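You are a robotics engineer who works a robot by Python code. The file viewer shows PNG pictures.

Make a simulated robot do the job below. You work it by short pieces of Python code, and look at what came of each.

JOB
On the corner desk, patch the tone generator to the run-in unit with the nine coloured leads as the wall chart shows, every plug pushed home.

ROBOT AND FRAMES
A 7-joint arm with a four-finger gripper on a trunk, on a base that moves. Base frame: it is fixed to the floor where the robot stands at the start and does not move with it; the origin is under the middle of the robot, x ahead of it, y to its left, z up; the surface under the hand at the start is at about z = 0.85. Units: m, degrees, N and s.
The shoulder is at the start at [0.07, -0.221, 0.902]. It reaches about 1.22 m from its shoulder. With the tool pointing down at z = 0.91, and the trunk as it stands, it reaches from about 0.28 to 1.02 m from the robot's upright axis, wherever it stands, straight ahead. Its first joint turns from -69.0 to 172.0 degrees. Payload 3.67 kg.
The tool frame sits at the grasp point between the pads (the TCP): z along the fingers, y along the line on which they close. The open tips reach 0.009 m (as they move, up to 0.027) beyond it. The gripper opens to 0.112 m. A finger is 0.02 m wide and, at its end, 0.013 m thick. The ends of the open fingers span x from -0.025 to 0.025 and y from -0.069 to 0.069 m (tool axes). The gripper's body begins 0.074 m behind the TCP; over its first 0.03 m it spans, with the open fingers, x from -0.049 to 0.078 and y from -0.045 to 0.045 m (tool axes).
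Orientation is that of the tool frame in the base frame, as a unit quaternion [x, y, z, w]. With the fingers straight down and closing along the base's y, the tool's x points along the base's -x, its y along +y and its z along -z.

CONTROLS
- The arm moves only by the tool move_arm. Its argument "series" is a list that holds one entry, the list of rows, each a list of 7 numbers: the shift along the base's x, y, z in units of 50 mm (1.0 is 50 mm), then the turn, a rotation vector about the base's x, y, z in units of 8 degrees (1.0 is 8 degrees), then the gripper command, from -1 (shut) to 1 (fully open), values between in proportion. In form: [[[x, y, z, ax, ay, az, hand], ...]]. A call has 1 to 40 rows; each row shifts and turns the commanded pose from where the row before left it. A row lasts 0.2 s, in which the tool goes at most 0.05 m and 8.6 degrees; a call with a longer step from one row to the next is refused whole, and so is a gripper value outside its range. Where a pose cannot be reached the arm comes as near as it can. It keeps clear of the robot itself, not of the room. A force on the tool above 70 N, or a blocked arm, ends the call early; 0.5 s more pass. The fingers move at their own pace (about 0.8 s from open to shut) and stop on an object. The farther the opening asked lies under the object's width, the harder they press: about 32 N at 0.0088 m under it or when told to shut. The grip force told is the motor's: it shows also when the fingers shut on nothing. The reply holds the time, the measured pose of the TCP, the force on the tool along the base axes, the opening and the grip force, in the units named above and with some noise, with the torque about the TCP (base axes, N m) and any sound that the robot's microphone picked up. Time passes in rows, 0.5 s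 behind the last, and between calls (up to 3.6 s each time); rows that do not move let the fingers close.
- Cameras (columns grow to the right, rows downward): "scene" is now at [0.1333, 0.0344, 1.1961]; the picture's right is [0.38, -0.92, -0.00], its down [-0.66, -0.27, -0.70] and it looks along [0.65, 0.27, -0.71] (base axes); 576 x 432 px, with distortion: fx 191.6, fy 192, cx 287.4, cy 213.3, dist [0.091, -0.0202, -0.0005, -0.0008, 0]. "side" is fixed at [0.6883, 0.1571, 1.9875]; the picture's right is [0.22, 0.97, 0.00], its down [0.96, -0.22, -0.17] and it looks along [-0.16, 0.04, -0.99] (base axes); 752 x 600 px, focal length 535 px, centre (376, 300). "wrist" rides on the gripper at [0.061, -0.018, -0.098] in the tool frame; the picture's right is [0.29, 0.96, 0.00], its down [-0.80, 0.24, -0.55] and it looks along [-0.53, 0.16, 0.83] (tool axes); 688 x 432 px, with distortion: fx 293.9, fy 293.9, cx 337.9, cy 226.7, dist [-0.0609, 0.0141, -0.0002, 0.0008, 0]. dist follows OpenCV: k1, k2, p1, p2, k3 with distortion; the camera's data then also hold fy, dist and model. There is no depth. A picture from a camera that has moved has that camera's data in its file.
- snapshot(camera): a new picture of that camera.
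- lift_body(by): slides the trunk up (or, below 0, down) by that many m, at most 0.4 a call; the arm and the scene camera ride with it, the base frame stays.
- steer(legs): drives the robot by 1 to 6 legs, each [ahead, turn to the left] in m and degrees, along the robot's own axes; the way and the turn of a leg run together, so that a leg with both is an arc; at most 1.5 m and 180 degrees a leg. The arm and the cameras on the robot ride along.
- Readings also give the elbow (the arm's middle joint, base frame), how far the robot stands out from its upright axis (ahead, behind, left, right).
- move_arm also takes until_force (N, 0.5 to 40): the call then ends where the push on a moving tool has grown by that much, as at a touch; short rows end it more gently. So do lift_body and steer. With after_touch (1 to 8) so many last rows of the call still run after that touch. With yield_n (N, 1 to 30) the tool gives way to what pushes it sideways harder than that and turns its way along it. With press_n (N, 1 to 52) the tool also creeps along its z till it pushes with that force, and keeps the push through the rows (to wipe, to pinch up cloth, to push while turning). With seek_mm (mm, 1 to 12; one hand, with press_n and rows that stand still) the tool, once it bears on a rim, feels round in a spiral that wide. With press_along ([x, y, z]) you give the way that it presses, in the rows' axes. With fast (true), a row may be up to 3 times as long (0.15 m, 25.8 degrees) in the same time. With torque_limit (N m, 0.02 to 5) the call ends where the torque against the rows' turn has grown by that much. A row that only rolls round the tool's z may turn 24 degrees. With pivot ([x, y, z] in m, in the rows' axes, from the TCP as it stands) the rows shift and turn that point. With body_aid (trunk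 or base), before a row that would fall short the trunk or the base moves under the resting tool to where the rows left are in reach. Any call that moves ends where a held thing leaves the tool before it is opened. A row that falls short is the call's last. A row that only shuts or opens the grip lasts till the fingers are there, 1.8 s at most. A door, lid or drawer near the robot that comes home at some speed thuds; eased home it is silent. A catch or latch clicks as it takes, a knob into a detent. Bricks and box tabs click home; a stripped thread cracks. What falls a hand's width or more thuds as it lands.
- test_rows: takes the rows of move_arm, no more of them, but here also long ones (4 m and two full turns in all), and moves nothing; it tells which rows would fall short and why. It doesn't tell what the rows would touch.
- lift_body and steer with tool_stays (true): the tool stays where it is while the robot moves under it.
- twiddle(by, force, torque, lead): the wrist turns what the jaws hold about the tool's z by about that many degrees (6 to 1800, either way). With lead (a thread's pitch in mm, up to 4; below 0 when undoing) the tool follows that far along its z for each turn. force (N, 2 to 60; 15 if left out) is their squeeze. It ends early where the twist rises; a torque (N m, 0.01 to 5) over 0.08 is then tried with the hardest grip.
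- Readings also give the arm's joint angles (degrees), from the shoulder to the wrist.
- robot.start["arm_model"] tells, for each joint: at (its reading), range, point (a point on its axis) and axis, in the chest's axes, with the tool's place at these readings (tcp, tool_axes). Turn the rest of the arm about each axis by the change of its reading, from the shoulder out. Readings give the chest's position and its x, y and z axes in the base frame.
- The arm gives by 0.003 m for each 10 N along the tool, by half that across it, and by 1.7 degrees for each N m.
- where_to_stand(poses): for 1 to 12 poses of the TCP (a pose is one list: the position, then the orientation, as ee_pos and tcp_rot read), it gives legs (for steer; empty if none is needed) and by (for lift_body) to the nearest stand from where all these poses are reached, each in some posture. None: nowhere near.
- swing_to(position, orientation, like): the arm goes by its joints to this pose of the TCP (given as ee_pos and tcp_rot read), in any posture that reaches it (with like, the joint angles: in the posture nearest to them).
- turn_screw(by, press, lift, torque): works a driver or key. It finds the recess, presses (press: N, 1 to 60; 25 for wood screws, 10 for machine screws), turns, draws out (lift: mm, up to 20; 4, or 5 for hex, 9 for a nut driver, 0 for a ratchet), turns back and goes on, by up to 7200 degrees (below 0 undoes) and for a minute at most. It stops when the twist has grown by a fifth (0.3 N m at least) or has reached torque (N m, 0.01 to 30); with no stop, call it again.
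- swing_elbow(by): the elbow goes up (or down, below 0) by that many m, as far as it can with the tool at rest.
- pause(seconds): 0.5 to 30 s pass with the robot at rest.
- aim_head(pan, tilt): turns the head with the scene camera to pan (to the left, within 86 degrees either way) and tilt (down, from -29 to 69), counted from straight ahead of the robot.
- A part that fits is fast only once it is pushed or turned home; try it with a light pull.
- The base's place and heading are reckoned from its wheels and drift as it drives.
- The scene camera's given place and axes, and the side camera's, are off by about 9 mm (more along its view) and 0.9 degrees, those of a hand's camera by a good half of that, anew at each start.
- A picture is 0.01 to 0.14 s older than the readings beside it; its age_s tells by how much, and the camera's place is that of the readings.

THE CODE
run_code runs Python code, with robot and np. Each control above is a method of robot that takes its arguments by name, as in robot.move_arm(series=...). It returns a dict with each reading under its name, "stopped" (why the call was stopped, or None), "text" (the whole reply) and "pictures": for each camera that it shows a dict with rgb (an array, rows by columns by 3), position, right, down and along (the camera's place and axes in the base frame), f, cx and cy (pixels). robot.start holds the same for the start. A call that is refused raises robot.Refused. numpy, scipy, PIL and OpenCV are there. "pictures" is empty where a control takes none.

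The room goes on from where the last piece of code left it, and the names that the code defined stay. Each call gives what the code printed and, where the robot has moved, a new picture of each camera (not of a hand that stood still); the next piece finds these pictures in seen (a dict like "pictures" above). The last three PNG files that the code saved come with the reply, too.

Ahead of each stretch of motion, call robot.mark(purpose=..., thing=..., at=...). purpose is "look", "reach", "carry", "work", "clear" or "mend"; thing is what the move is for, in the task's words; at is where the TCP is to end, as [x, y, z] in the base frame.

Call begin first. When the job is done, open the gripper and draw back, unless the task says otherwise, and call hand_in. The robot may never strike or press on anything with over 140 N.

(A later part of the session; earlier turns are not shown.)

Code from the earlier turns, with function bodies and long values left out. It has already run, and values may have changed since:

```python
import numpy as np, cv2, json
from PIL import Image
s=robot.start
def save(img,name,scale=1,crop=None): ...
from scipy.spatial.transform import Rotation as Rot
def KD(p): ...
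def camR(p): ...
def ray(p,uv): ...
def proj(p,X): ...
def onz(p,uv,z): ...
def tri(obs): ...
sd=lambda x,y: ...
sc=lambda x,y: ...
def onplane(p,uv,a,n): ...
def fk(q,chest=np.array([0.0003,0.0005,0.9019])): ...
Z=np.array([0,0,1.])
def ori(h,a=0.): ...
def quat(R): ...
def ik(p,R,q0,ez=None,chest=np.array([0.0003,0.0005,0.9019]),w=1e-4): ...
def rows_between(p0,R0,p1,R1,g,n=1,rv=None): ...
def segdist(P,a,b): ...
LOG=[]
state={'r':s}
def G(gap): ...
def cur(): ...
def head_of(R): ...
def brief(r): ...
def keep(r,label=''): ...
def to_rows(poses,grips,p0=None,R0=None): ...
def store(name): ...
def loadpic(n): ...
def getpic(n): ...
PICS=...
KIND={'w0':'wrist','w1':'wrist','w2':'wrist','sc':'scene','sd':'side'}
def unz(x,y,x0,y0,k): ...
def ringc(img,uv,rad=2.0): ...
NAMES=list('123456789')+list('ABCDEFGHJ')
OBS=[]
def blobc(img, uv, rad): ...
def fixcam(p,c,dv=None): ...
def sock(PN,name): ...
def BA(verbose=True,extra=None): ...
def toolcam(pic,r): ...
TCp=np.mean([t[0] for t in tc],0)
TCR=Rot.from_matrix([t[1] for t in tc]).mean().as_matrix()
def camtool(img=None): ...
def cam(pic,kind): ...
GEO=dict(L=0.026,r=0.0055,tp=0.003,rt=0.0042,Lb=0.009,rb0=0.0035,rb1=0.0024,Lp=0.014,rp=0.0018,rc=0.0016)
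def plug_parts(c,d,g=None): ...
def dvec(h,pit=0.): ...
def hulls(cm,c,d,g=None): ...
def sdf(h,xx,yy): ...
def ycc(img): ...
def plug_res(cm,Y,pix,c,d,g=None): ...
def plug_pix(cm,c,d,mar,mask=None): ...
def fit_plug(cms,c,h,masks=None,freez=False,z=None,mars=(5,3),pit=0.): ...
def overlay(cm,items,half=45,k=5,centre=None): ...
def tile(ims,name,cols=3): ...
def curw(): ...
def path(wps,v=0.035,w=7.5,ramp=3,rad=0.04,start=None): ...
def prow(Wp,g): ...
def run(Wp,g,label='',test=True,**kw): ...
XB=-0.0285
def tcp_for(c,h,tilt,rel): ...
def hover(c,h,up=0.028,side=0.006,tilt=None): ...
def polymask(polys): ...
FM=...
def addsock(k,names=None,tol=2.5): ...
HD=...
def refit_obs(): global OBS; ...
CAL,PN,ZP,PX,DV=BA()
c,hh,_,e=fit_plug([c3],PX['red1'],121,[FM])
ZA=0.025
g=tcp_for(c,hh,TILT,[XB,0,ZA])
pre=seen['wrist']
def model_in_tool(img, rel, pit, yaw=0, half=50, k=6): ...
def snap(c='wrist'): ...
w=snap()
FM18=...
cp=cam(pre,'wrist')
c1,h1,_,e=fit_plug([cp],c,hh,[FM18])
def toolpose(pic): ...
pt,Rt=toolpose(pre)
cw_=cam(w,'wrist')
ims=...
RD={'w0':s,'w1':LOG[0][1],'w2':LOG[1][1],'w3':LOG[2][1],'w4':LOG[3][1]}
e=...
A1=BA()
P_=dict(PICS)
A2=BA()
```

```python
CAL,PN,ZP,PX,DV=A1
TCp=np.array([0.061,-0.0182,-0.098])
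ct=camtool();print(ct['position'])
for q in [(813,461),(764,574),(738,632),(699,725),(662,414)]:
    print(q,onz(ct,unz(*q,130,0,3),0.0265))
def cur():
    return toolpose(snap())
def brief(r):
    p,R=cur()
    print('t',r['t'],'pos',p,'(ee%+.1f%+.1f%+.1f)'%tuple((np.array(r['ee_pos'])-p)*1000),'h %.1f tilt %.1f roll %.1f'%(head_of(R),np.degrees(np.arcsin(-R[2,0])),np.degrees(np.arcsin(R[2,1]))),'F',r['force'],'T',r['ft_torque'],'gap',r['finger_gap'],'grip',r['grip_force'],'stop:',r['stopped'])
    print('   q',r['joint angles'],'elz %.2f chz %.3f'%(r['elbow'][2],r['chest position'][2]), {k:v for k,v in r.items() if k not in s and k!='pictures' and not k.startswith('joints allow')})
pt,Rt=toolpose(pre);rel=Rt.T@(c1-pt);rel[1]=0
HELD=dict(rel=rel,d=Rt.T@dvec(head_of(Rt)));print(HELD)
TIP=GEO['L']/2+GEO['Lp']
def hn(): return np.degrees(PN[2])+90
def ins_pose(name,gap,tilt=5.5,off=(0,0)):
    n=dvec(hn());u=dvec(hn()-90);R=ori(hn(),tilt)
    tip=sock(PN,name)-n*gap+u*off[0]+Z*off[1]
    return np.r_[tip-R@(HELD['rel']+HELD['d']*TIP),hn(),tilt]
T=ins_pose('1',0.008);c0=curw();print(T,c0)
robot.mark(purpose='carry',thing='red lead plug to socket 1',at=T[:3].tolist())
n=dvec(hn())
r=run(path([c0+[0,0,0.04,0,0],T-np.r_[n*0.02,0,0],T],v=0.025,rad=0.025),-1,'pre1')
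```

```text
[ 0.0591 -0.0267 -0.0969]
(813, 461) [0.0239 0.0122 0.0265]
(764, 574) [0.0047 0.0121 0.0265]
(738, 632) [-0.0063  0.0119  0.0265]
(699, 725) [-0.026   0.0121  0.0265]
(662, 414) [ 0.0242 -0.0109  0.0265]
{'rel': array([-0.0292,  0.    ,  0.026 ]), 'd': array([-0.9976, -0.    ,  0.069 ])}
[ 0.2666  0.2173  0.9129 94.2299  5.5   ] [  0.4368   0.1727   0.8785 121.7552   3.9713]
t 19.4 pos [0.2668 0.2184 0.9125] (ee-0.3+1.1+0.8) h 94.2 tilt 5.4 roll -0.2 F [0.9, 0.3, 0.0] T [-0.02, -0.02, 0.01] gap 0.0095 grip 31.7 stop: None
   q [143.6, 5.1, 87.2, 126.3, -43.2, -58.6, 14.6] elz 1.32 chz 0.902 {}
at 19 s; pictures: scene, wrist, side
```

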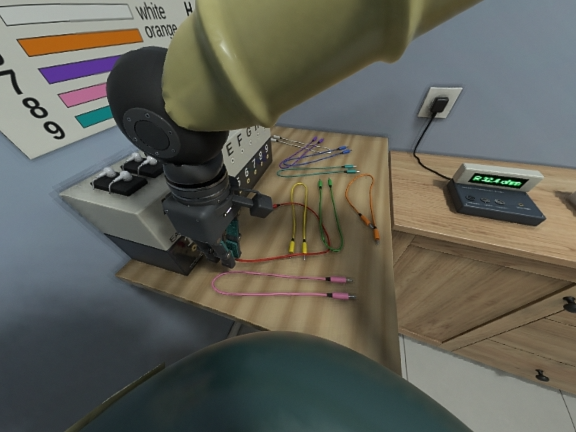

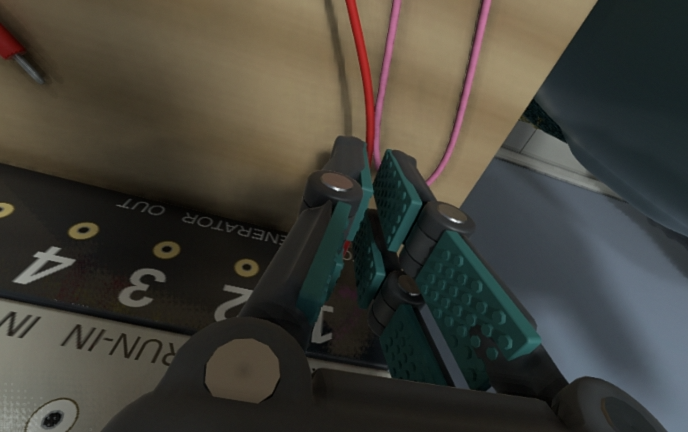

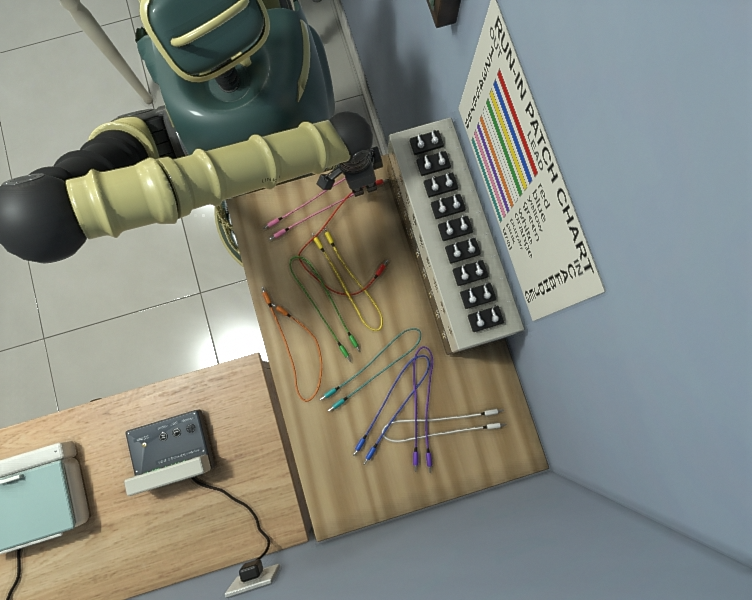

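```python
FM=FM|FM18|polymask([[(336,135),(362,135),(368,145),(385,146),(410,152),(440,200),(470,208),(480,232),(545,340),(400,380),(300,340),(240,320),(303,205),(305,175),(328,168)]])
PICS['w5']=seen['wrist'];KIND['w5']='wrist';addsock('w5',tol=4)
CAL,PN,ZP,PX,DV=BA()
save(seen['wrist']['rgb'],'a.png',10,(320,125,420,325))
save(seen['scene']['rgb'],'b.png',10,(160,190,260,290))
save(seen['side']['rgb'],'c.png',10,(330,140,430,220))
```

```text
w5 [('3', [-0.4, 0.6]), ('4', [0.2, 0.8]), ('C', [0.6, 0.4])]
w0 rms 0.16 []
w1 rms 0.07 []
w2 rms 0.12 []
sc rms 0.17 []
sd rms 0.59 [('yel1', [0.4, 1.9]), ('yel2', [1.8, 2.0])]
w3 rms 0.34 []
w4 rms 0.43 []
w5 rms 0.12 []
wrist [-8.6962 -1.0246  0.0156] [-0.4365 -0.1333  0.1066] sd [0.4873 1.5459 2.0867] [0.0713 0.0841 0.1026]
scene [ 1.4295  0.5621 -1.6531] [ 0.1124 -0.7217  0.7402] sd [1.367  1.9946 1.8716] [0.0916 0.1554 0.1317]
side [  2.6059   2.7539 -15.905 ] [-0.3541 -0.3379 -0.124 ] sd [5.1644 5.1644 3.2853] [0.2544 0.2532 0.1438]
panel [0.2619 0.2838 0.0724 0.8909 0.9758 0.045  0.0001 0.0001] 4.148553830061462 zp 0.8552608100038182 sd [0.5536 0.6864 2.3783 2.5651 2.5525 0.0539 0.1443 0.2675 2.6068]
at 19 s; pictures: a.png, b.png, c.png
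```

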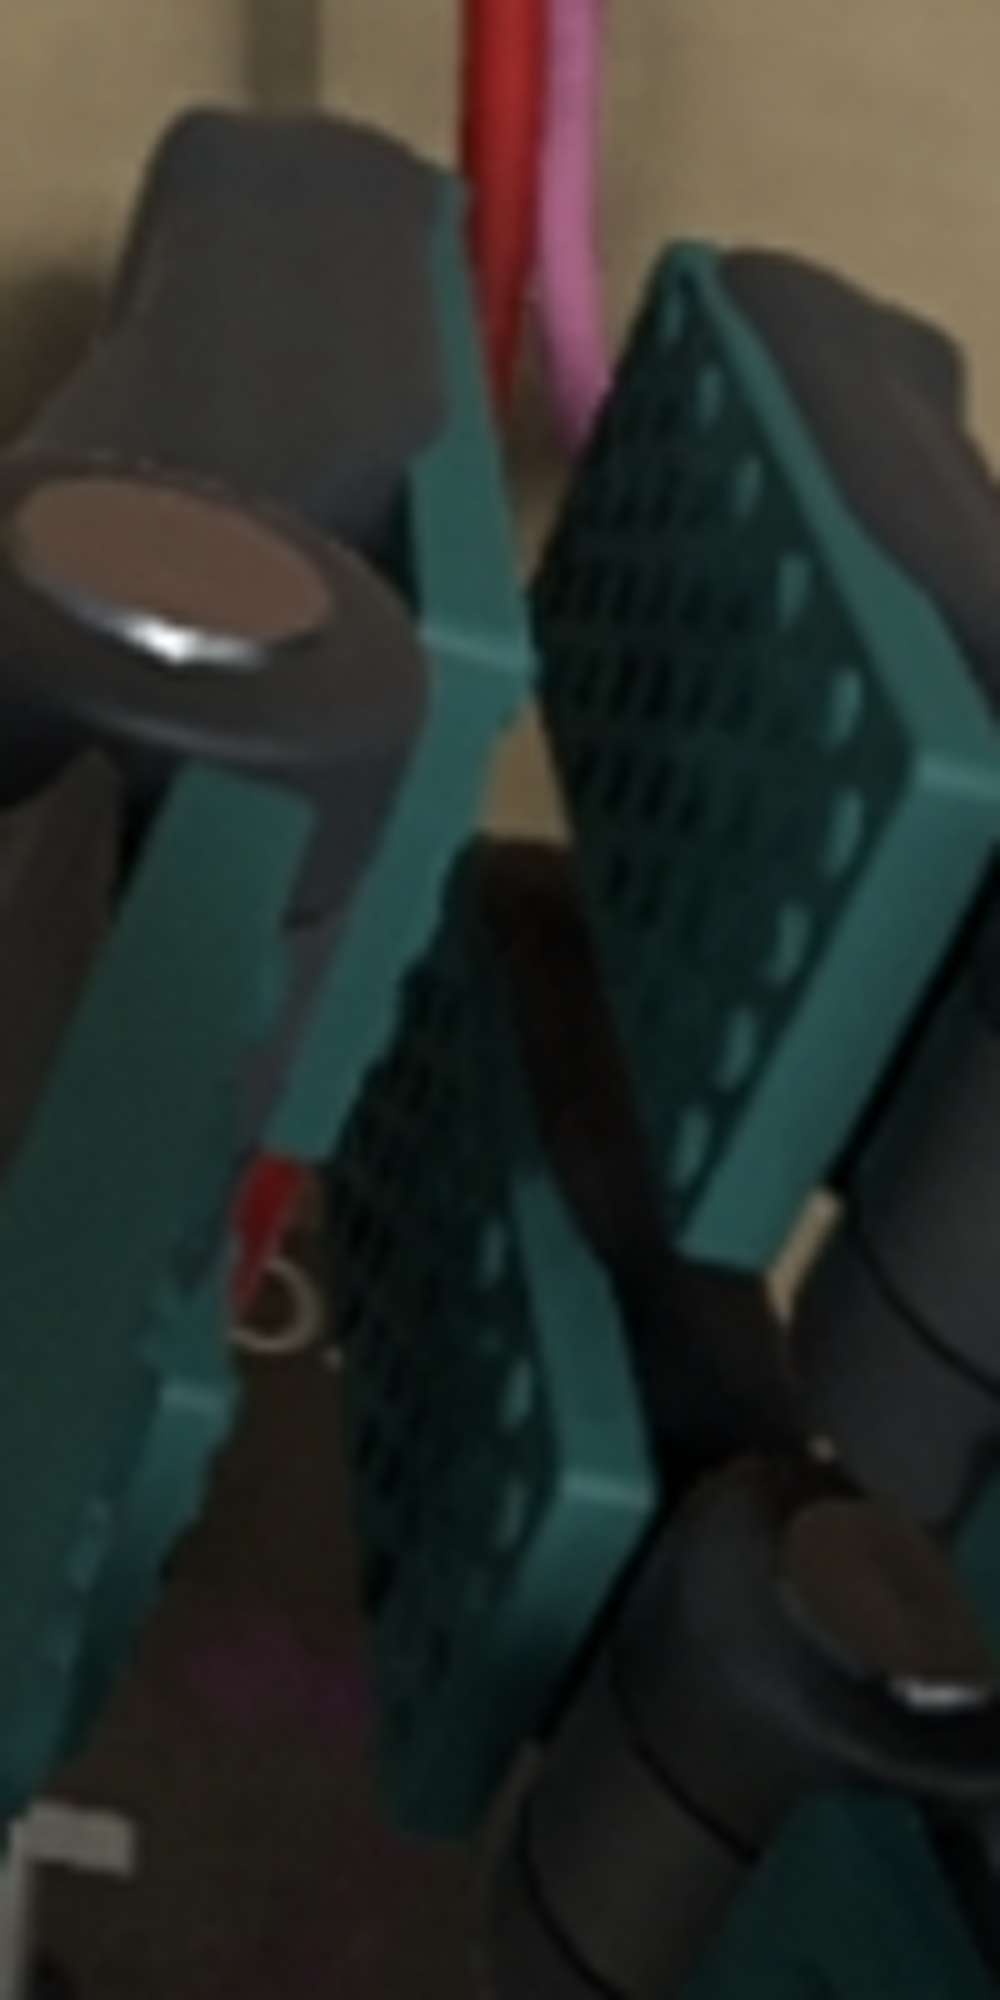

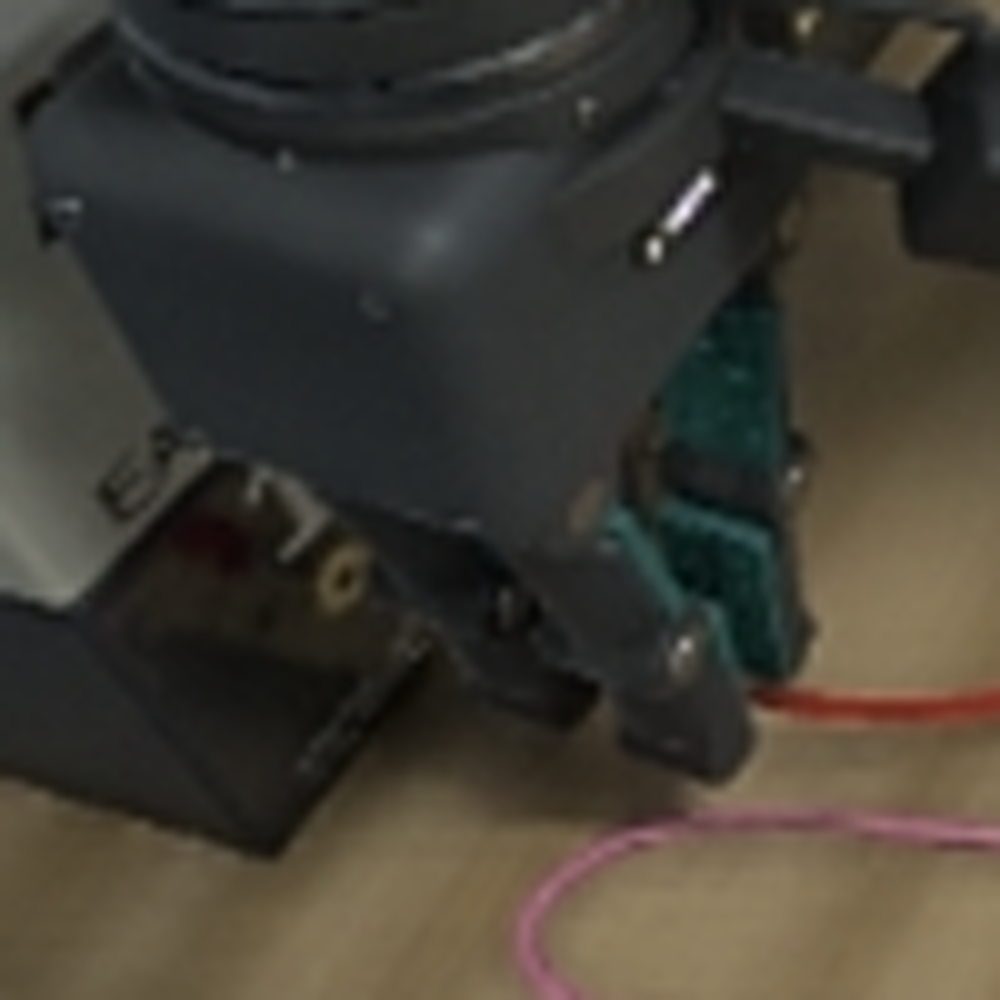

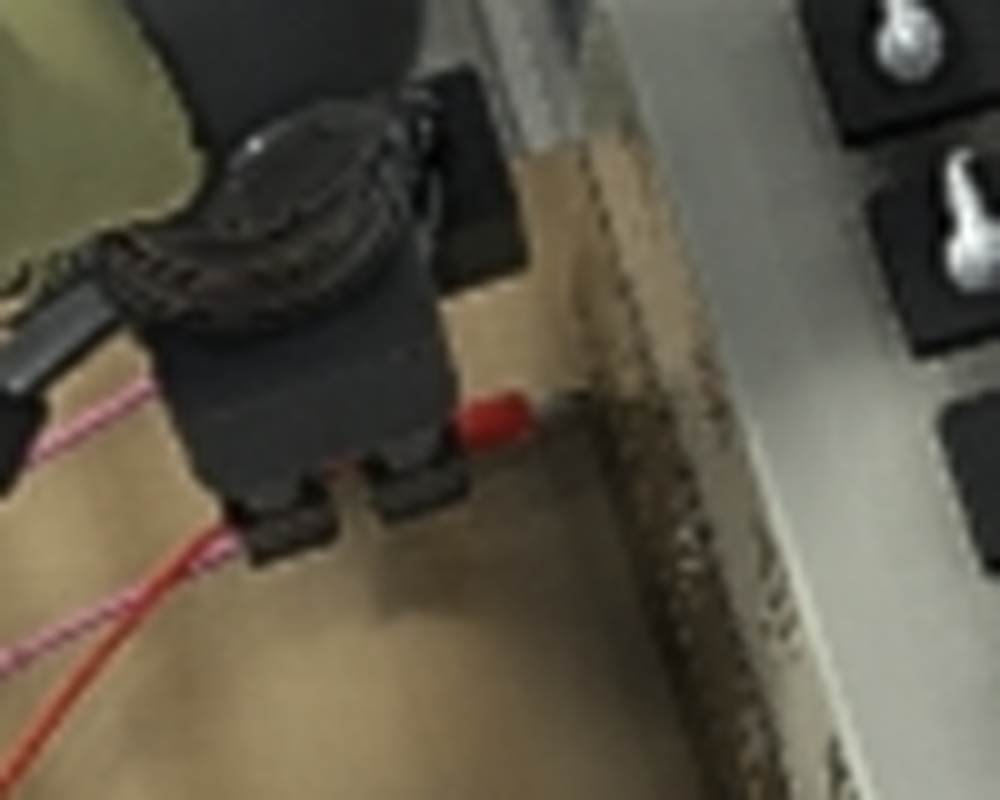

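```python
ct=camtool();print(ct['position'])
for q in [(465,180),(668,250),(525,600),(470,838)]:
    print(q,onz(ct,unz(*q,320,125,10),0.0268))
def sliver(img,k=10):
    im=cv2.resize(img[225:275,325:365],None,fx=k,fy=k,interpolation=cv2.INTER_CUBIC)
    return np.clip(im.astype(float)*1.8,0,255).astype(np.uint8)
tile([sliver(w['rgb']),sliver(seen['wrist']['rgb'])],'a.png')
p,R=cur();print(R.T@(sock(PN,'1')-p), HELD['rel']+HELD['d']*TIP)
```

```text
[ 0.0593 -0.0268 -0.0974]
(465, 180) [ 0.024  -0.0038  0.0268]
(668, 250) [0.0236 0.0057 0.0268]
(525, 600) [0.006  0.0056 0.0268]
(470, 838) [-0.0069  0.0074  0.0268]
[-0.0633  0.0002  0.0277] [-0.0559 -0.      0.0279]
at 19 s; pictures: a.png
```

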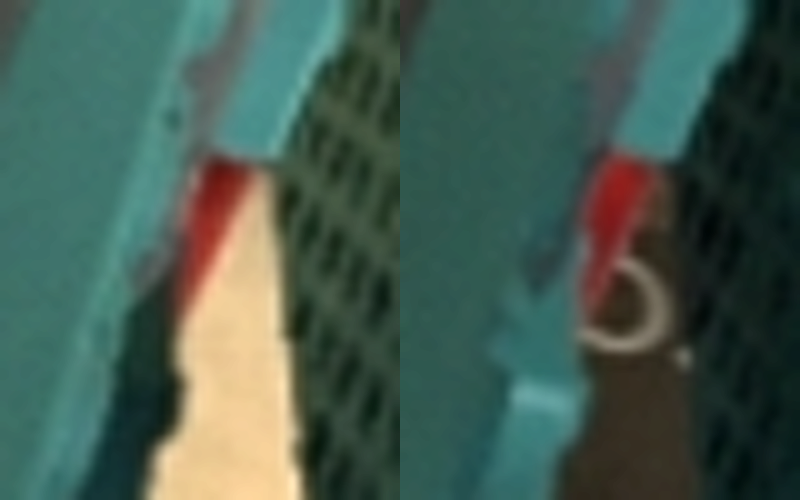

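```python
def edge_check(a,b,rel,d):
    ct=camtool();nn=np.cross(ray(ct,a),ray(ct,b));nn/=np.linalg.norm(nn);nn*=np.sign(nn[1])
    return nn,[float(np.round(-(rel+d*s_-ct['position'])@nn*1000,2)) for s_ in (-0.005,0.005,0.013)]
print(edge_check(unz(255,175,325,225,10),unz(180,320,325,225,10),HELD['rel']+[0,0.0008,0],HELD['d']))
# same for the picture before closing
im=cv2.resize(pre['rgb'][210:280,320:365],None,fx=10,fy=10,interpolation=cv2.INTER_CUBIC)
Image.fromarray(np.clip(im*1.8,0,255).astype(np.uint8)).save('a.png')
pt,Rt=toolpose(pre);cp=cam(pre,'wrist');c1,h1,_,e=fit_plug([cp],c,hh,[FM18]);print(Rt.T@(c1-pt),h1-head_of(Rt),ZP,pt)
```

```text
(array([-0.0793,  0.9486, -0.3065]), [4.96, 4.38, 3.91])
[-0.0291 -0.0003  0.0255] -1.25254627598693 0.8552608100038182 [0.4366 0.1728 0.8787]
at 19 s; pictures: a.png
```

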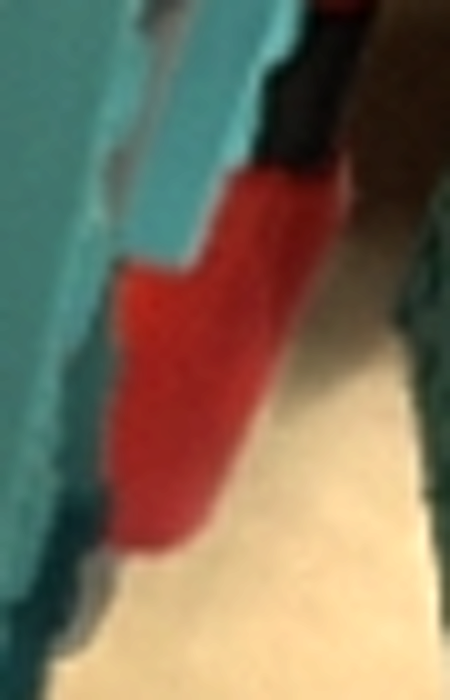

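```python
HELD['rel']=np.array([-0.0291,0.0005,0.0257])
def tipinfo(name,r=None):
    p,R=cur();tip=p+R@(HELD['rel']+HELD['d']*TIP);e=tip-sock(PN,name);n=dvec(hn());u=dvec(hn()-90)
    r=r or state['r'];F=np.array(r.get('mean force',r['force']));T=np.array(r['ft_torque'])
    print('   tip depth %.1f u %.1f z %.1f | Fn %.1f Fu %.1f Fz %.1f Tu %.2f Tz %.2f'%(e@n*1000,e@u*1000,e[2]*1000,F@n,F@u,F[2],T@u,T[2]))
    return e@n
tipinfo('1')
W=np.array([ins_pose('1',gp) for gp in np.r_[0.005,0.003,np.arange(0.0015,-0.0166,-0.0015)]])
robot.mark(purpose='work',thing='red lead plug into socket 1',at=ins_pose('1',-0.0135)[:3].tolist())
r=run(W,-1,'ins1',until_force=10);print(r['text']);tipinfo('1')
```

```text
tip depth -7.5 u -0.3 z -0.6 | Fn 0.2 Fu 0.9 Fz 0.0 Tu -0.02 Tz 0.01
t 23.0 pos [0.2651 0.2372 0.9141] (ee+1.5+0.6+0.7) h 94.2 tilt 5.4 roll 0.6 F [0.6, -0.3, -0.7] T [0.02, -0.05, -0.01] gap 0.0095 grip 32.2 stop: stopped in row 15: the force on the tool changed by as much as was asked; the commanded pose now lies on the row's line, as far along as the tool got
   q [143.4, 3.0, 87.3, 124.1, -42.6, -58.7, 14.4] elz 1.32 chz 0.902 {'stopped in row 15': "the force on the tool changed by as much as was asked; the commanded pose now lies on the row's line, as far along as the tool got"}
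t: 23.0
ee_pos: [0.2666, 0.2378, 0.9148]
tcp_rot: [0.73, -0.681, -0.038, -0.029]
force: [0.6, -0.3, -0.7]
ft_torque: [0.02, -0.05, -0.01]
finger_gap: 0.0095
grip_force: 32.2
joint angles: [143.4, 3.0, 87.3, 124.1, -42.6, -58.7, 14.4]
elbow: [0.3836, -0.2122, 1.3214]
joints allow a turn about the tool's z of: [190.0, -210.0]
trunk travel left (down, up): [-0.35, 0.49]
robot x, y, heading: [0.002, 0.0014, 0.2]
stands out: [0.474, 0.28, 0.3, 0.3]
chest position: [0.0004, 0.0005, 0.9022]
chest axes: [[1.0, 0.0002, -0.0002], [-0.0002, 1.0, 0.0001], [0.0002, -0.0001, 1.0]]
head pan, tilt: [22.5, 45.5]
stopped in row 15: the force on the tool changed by as much as was asked; the commanded pose now lies on the row's line, as far along as the tool got
   tip depth 11.4 u -1.0 z 1.0 | Fn -0.3 Fu 0.6 Fz -0.7 Tu 0.02 Tz -0.01
at 23 s; pictures: scene, wrist, side
```

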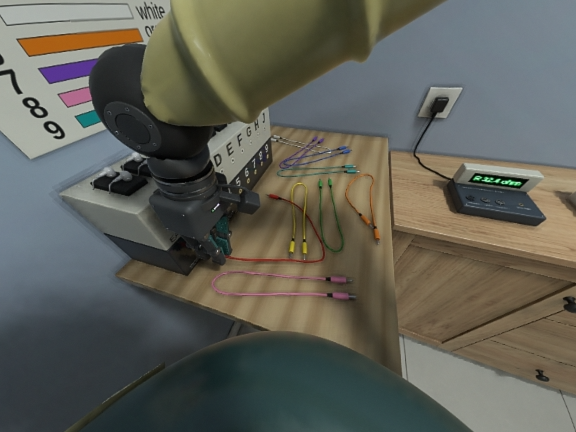

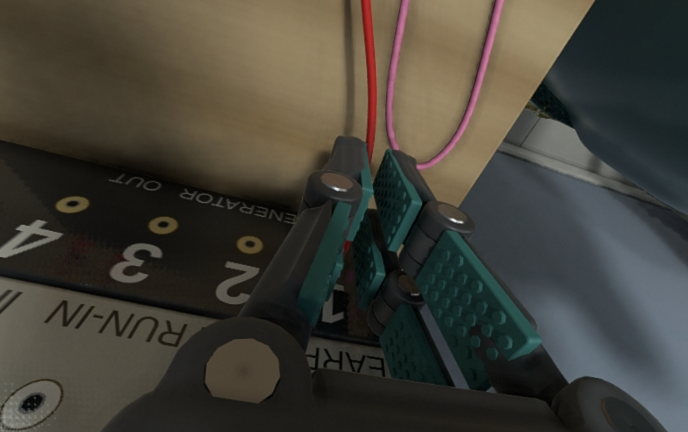

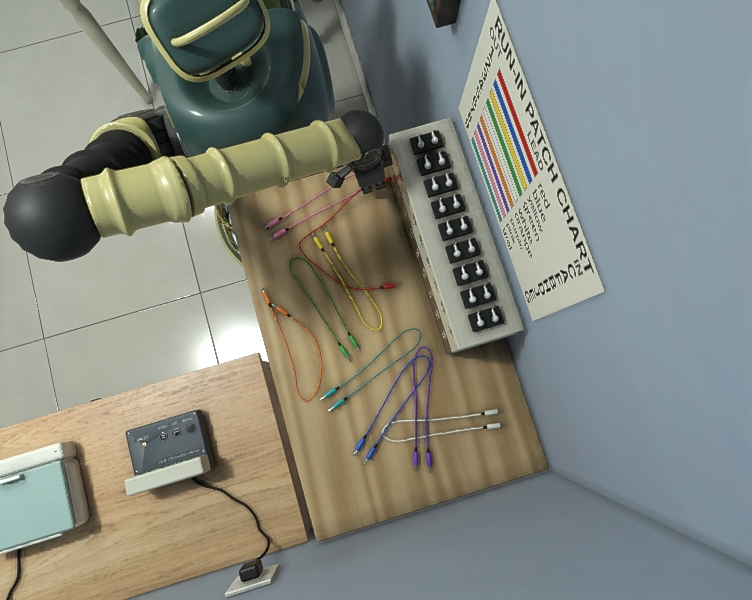

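```python
def step(v,g=-1,n=1,still=0,label='',**kw):
    rows=[list(np.array(v)/n/0.05)+[0,0,0,g]]*n+[[0,0,0,0,0,0,g]]*still
    return keep(robot.move_arm(series=[[[float(x) for x in r_] for r_ in rows]],**kw),label)
n=dvec(hn())
r=step(n*0.0035,n=4,still=2);tipinfo('1');print(r['text'][-200:])
tile([sliver(w['rgb']),sliver(snap()['rgb'])],'a.png')
save(snap('side')['rgb'],'c.png',10,(330,140,430,220))
```

```text
t 24.7 pos [0.2658 0.2377 0.9135] (ee-0.3+1.0+1.6) h 94.1 tilt 5.2 roll 0.4 F [1.8, -6.1, 0.8] T [-0.13, -0.03, -0.06] gap 0.0095 grip 32.0 stop: None
   q [143.4, 2.7, 87.3, 123.8, -42.4, -59.0, 14.3] elz 1.32 chz 0.902 {'mean force': [1.34, -7.6, 0.91]}
   tip depth 11.8 u -0.1 z 0.2 | Fn -7.7 Fu 0.8 Fz 0.9 Tu -0.13 Tz -0.06
0.0014, 0.2]
stands out: [0.473, 0.28, 0.3, 0.3]
chest position: [0.0004, 0.0, 0.9022]
chest axes: [[1.0, -0.0001, -0.0002], [0.0001, 1.0, 0.0007], [0.0002, -0.0007, 1.0]]
head pan, tilt: [22.5, 45.5]
at 25 s; pictures: scene, wrist, side, a.png, c.png
```

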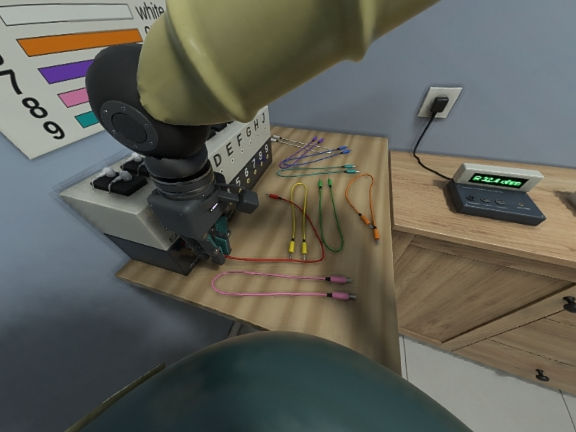

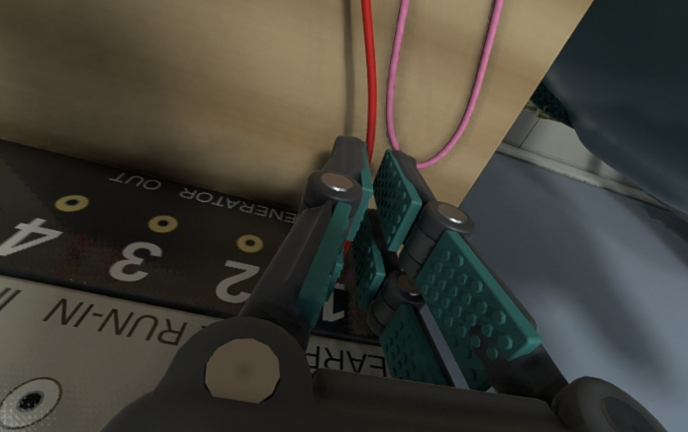

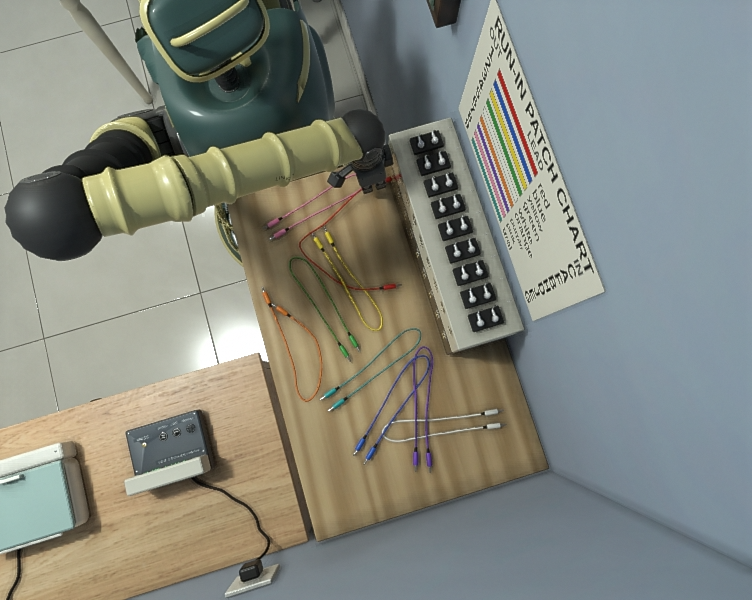

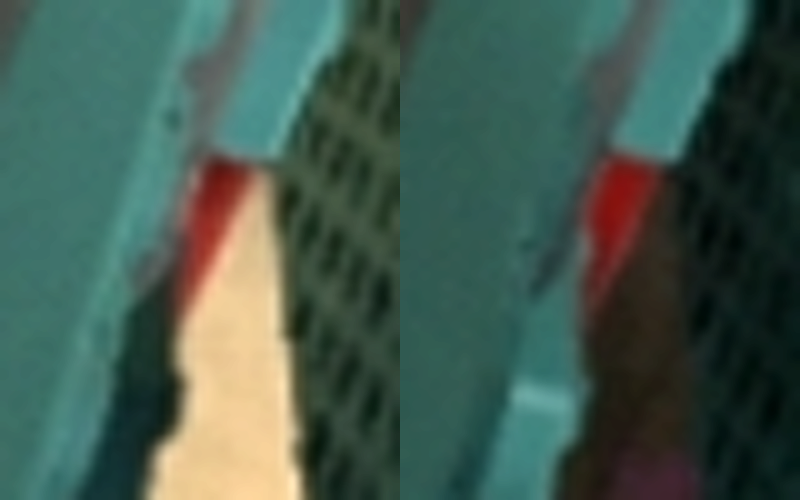

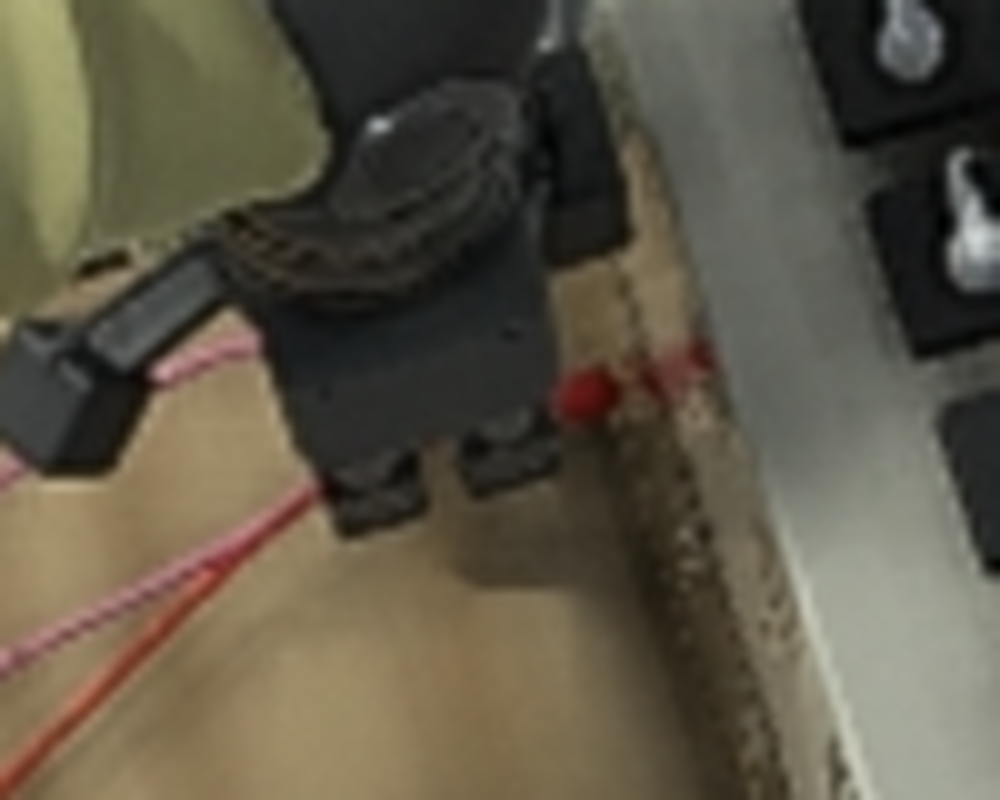

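```python
def sockerr(pic=None,names=None):
    pic=pic or snap();cm=cam(pic,'wrist');out=[]
    for nme in (names or NAMES):
        X=sock(PN,nme);v=X-cm['position'];dist=np.linalg.norm(v)
        if v@cm['along']/dist<0.55: continue
        g_=proj(cm,X)
        if not(12<g_[0]<676 and 12<g_[1]<420) or FM[int(g_[1])-4:int(g_[1])+5,int(g_[0])-4:int(g_[0])+5].any(): continue
        out.append((nme,np.round(ringc(pic['rgb'],g_,max(1.8,294*0.0028/dist))-g_,1).tolist()))
    return out
print(sockerr())
r=step(n*0.004,n=4,still=2);tipinfo('1');print(sockerr())
tile([sliver(w['rgb']),sliver(snap()['rgb'])],'a.png')
```

```text
[('2', [-0.8, -0.4]), ('3', [-1.1, -0.4]), ('4', [-0.8, -0.5]), ('C', [-0.3, -1.4])]
t 26.0 pos [0.2664 0.2401 0.9134] (ee-0.8+0.6-0.3) h 93.9 tilt 5.1 roll 0.2 F [1.3, -12.3, 0.4] T [-0.18, -0.02, -0.04] gap 0.0095 grip 32.2 stop: None
   q [143.8, 2.5, 87.3, 123.7, -42.5, -58.8, 14.5] elz 1.32 chz 0.902 {'mean force': [2.28, -13.44, 1.1], 'heard': 'snap'}
   tip depth 14.1 u 0.9 z 0.0 | Fn -13.6 Fu 1.3 Fz 1.1 Tu -0.18 Tz -0.04
[('2', [-2.9, -0.2]), ('3', [-2.9, -0.3]), ('4', [-2.1, -0.4]), ('C', [-2.1, -2.0])]
at 26 s; pictures: scene, wrist, side, a.png
```

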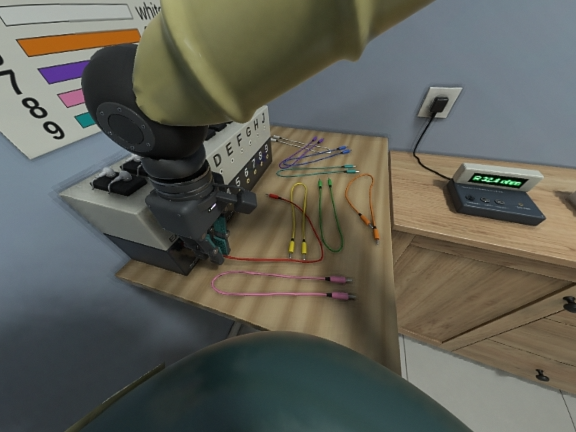

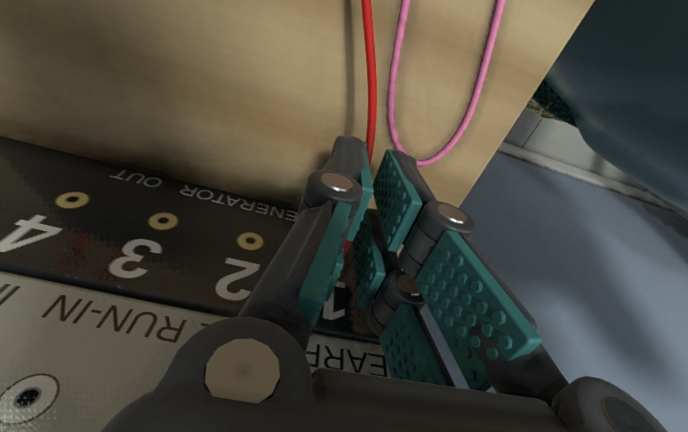

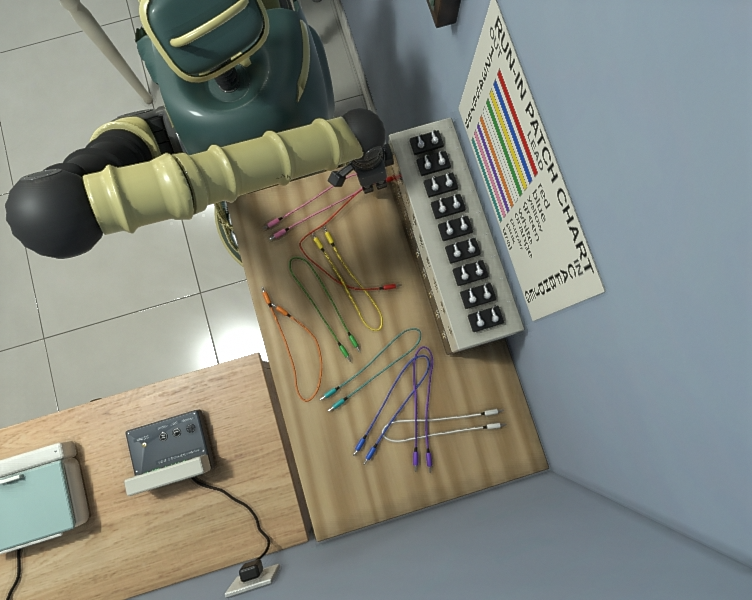

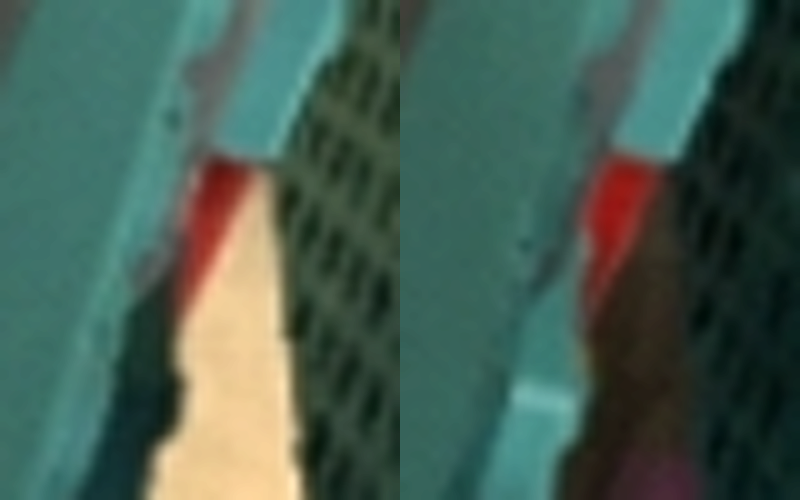

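```python
r=step(-n*0.0075,n=3,still=2);tipinfo('1');print(sockerr())
```

```text
t 27.1 pos [0.2654 0.2394 0.914 ] (ee-0.6-0.4-0.4) h 94.1 tilt 5.8 roll 0.3 F [0.1, 7.2, -3.1] T [0.03, -0.02, -0.01] gap 0.0095 grip 31.3 stop: None
   q [143.7, 3.0, 87.2, 124.2, -42.7, -58.1, 14.5] elz 1.32 chz 0.901 {'mean force': [0.06, 6.99, -2.91]}
   tip depth 13.8 u -0.3 z 1.3 | Fn 7.0 Fu 0.6 Fz -2.9 Tu 0.03 Tz -0.01
[('2', [-1.2, 1.8]), ('3', [-1.4, 1.5]), ('4', [-0.9, 1.4]), ('C', [-0.8, 1.2])]
at 27 s; pictures: scene, wrist, side
```

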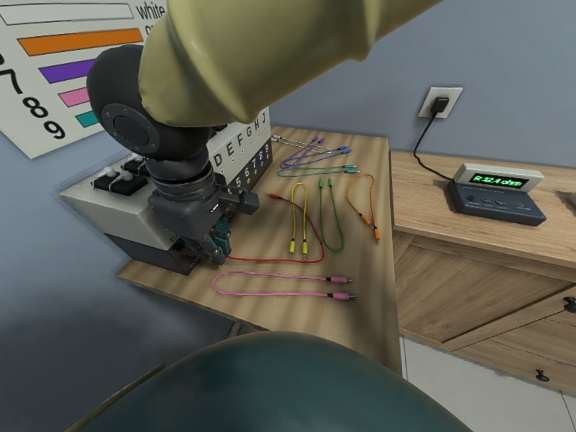

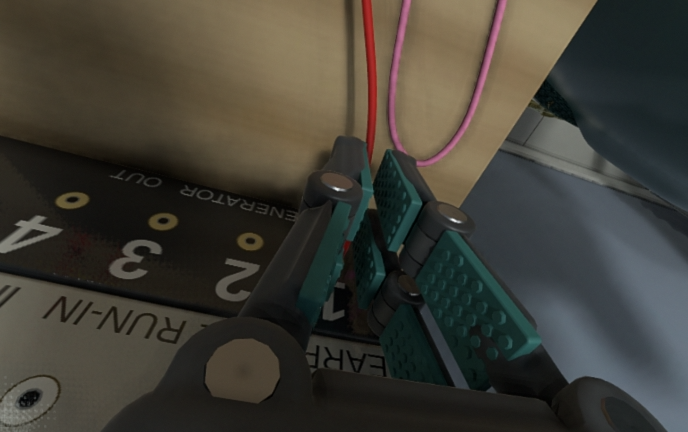

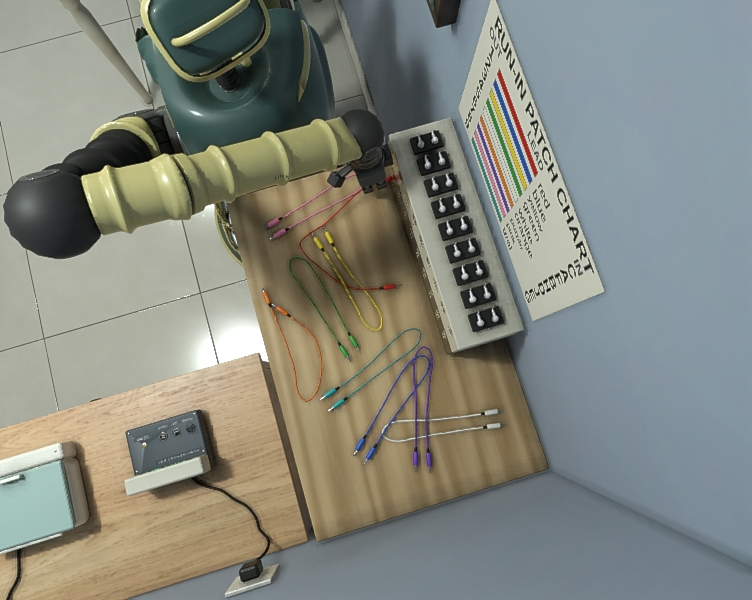

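```python
def bright(im,gm=0.7): return (255*(im/255.)**gm).astype(np.uint8)
save(bright(PICS['w2']['rgb']),'a.png',8,(0,50,140,180))
save(seen['side']['rgb'],'b.png',6,(310,310,510,480))
cs=cam(seen['scene'],'scene');cd=cam(seen['side'],'side')
for nme in ('blue1','blue2','pur1','pur2','teal1','teal2'):
    print(nme,fit_plug([cs,cd],PX[nme],HD[nme],mars=(3,2)),PX[nme])
```

```text
blue1 (array([0.8002, 0.0942, 0.8553]), np.float64(-46.25380414622077), np.float64(0.0), 5.915315826930234) [0.7999 0.0951 0.8553]
blue2 (array([0.8227, 0.1114, 0.8553]), np.float64(-46.81507163531161), np.float64(0.0), 5.020253163472489) [0.8221 0.1123 0.8552]
pur1 (array([0.8529, 0.1992, 0.8553]), np.float64(-15.128851783555348), np.float64(0.0), 3.73246690301231) [0.8529 0.1996 0.8552]
pur2 (array([0.8607, 0.2256, 0.8553]), np.float64(-7.684773361931548), np.float64(0.0), 3.789453952083546) [0.8606 0.2262 0.8552]
teal1 (array([0.6836, 0.0553, 0.8553]), np.float64(-71.08076292438851), np.float64(0.0), 6.05650534708574) [0.684  0.0562 0.8553]
teal2 (array([0.7091, 0.0678, 0.8553]), np.float64(-68.86040096620957), np.float64(0.0), 5.4311293954102) [0.7095 0.0686 0.8553]
at 27 s; pictures: a.png, b.png
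```

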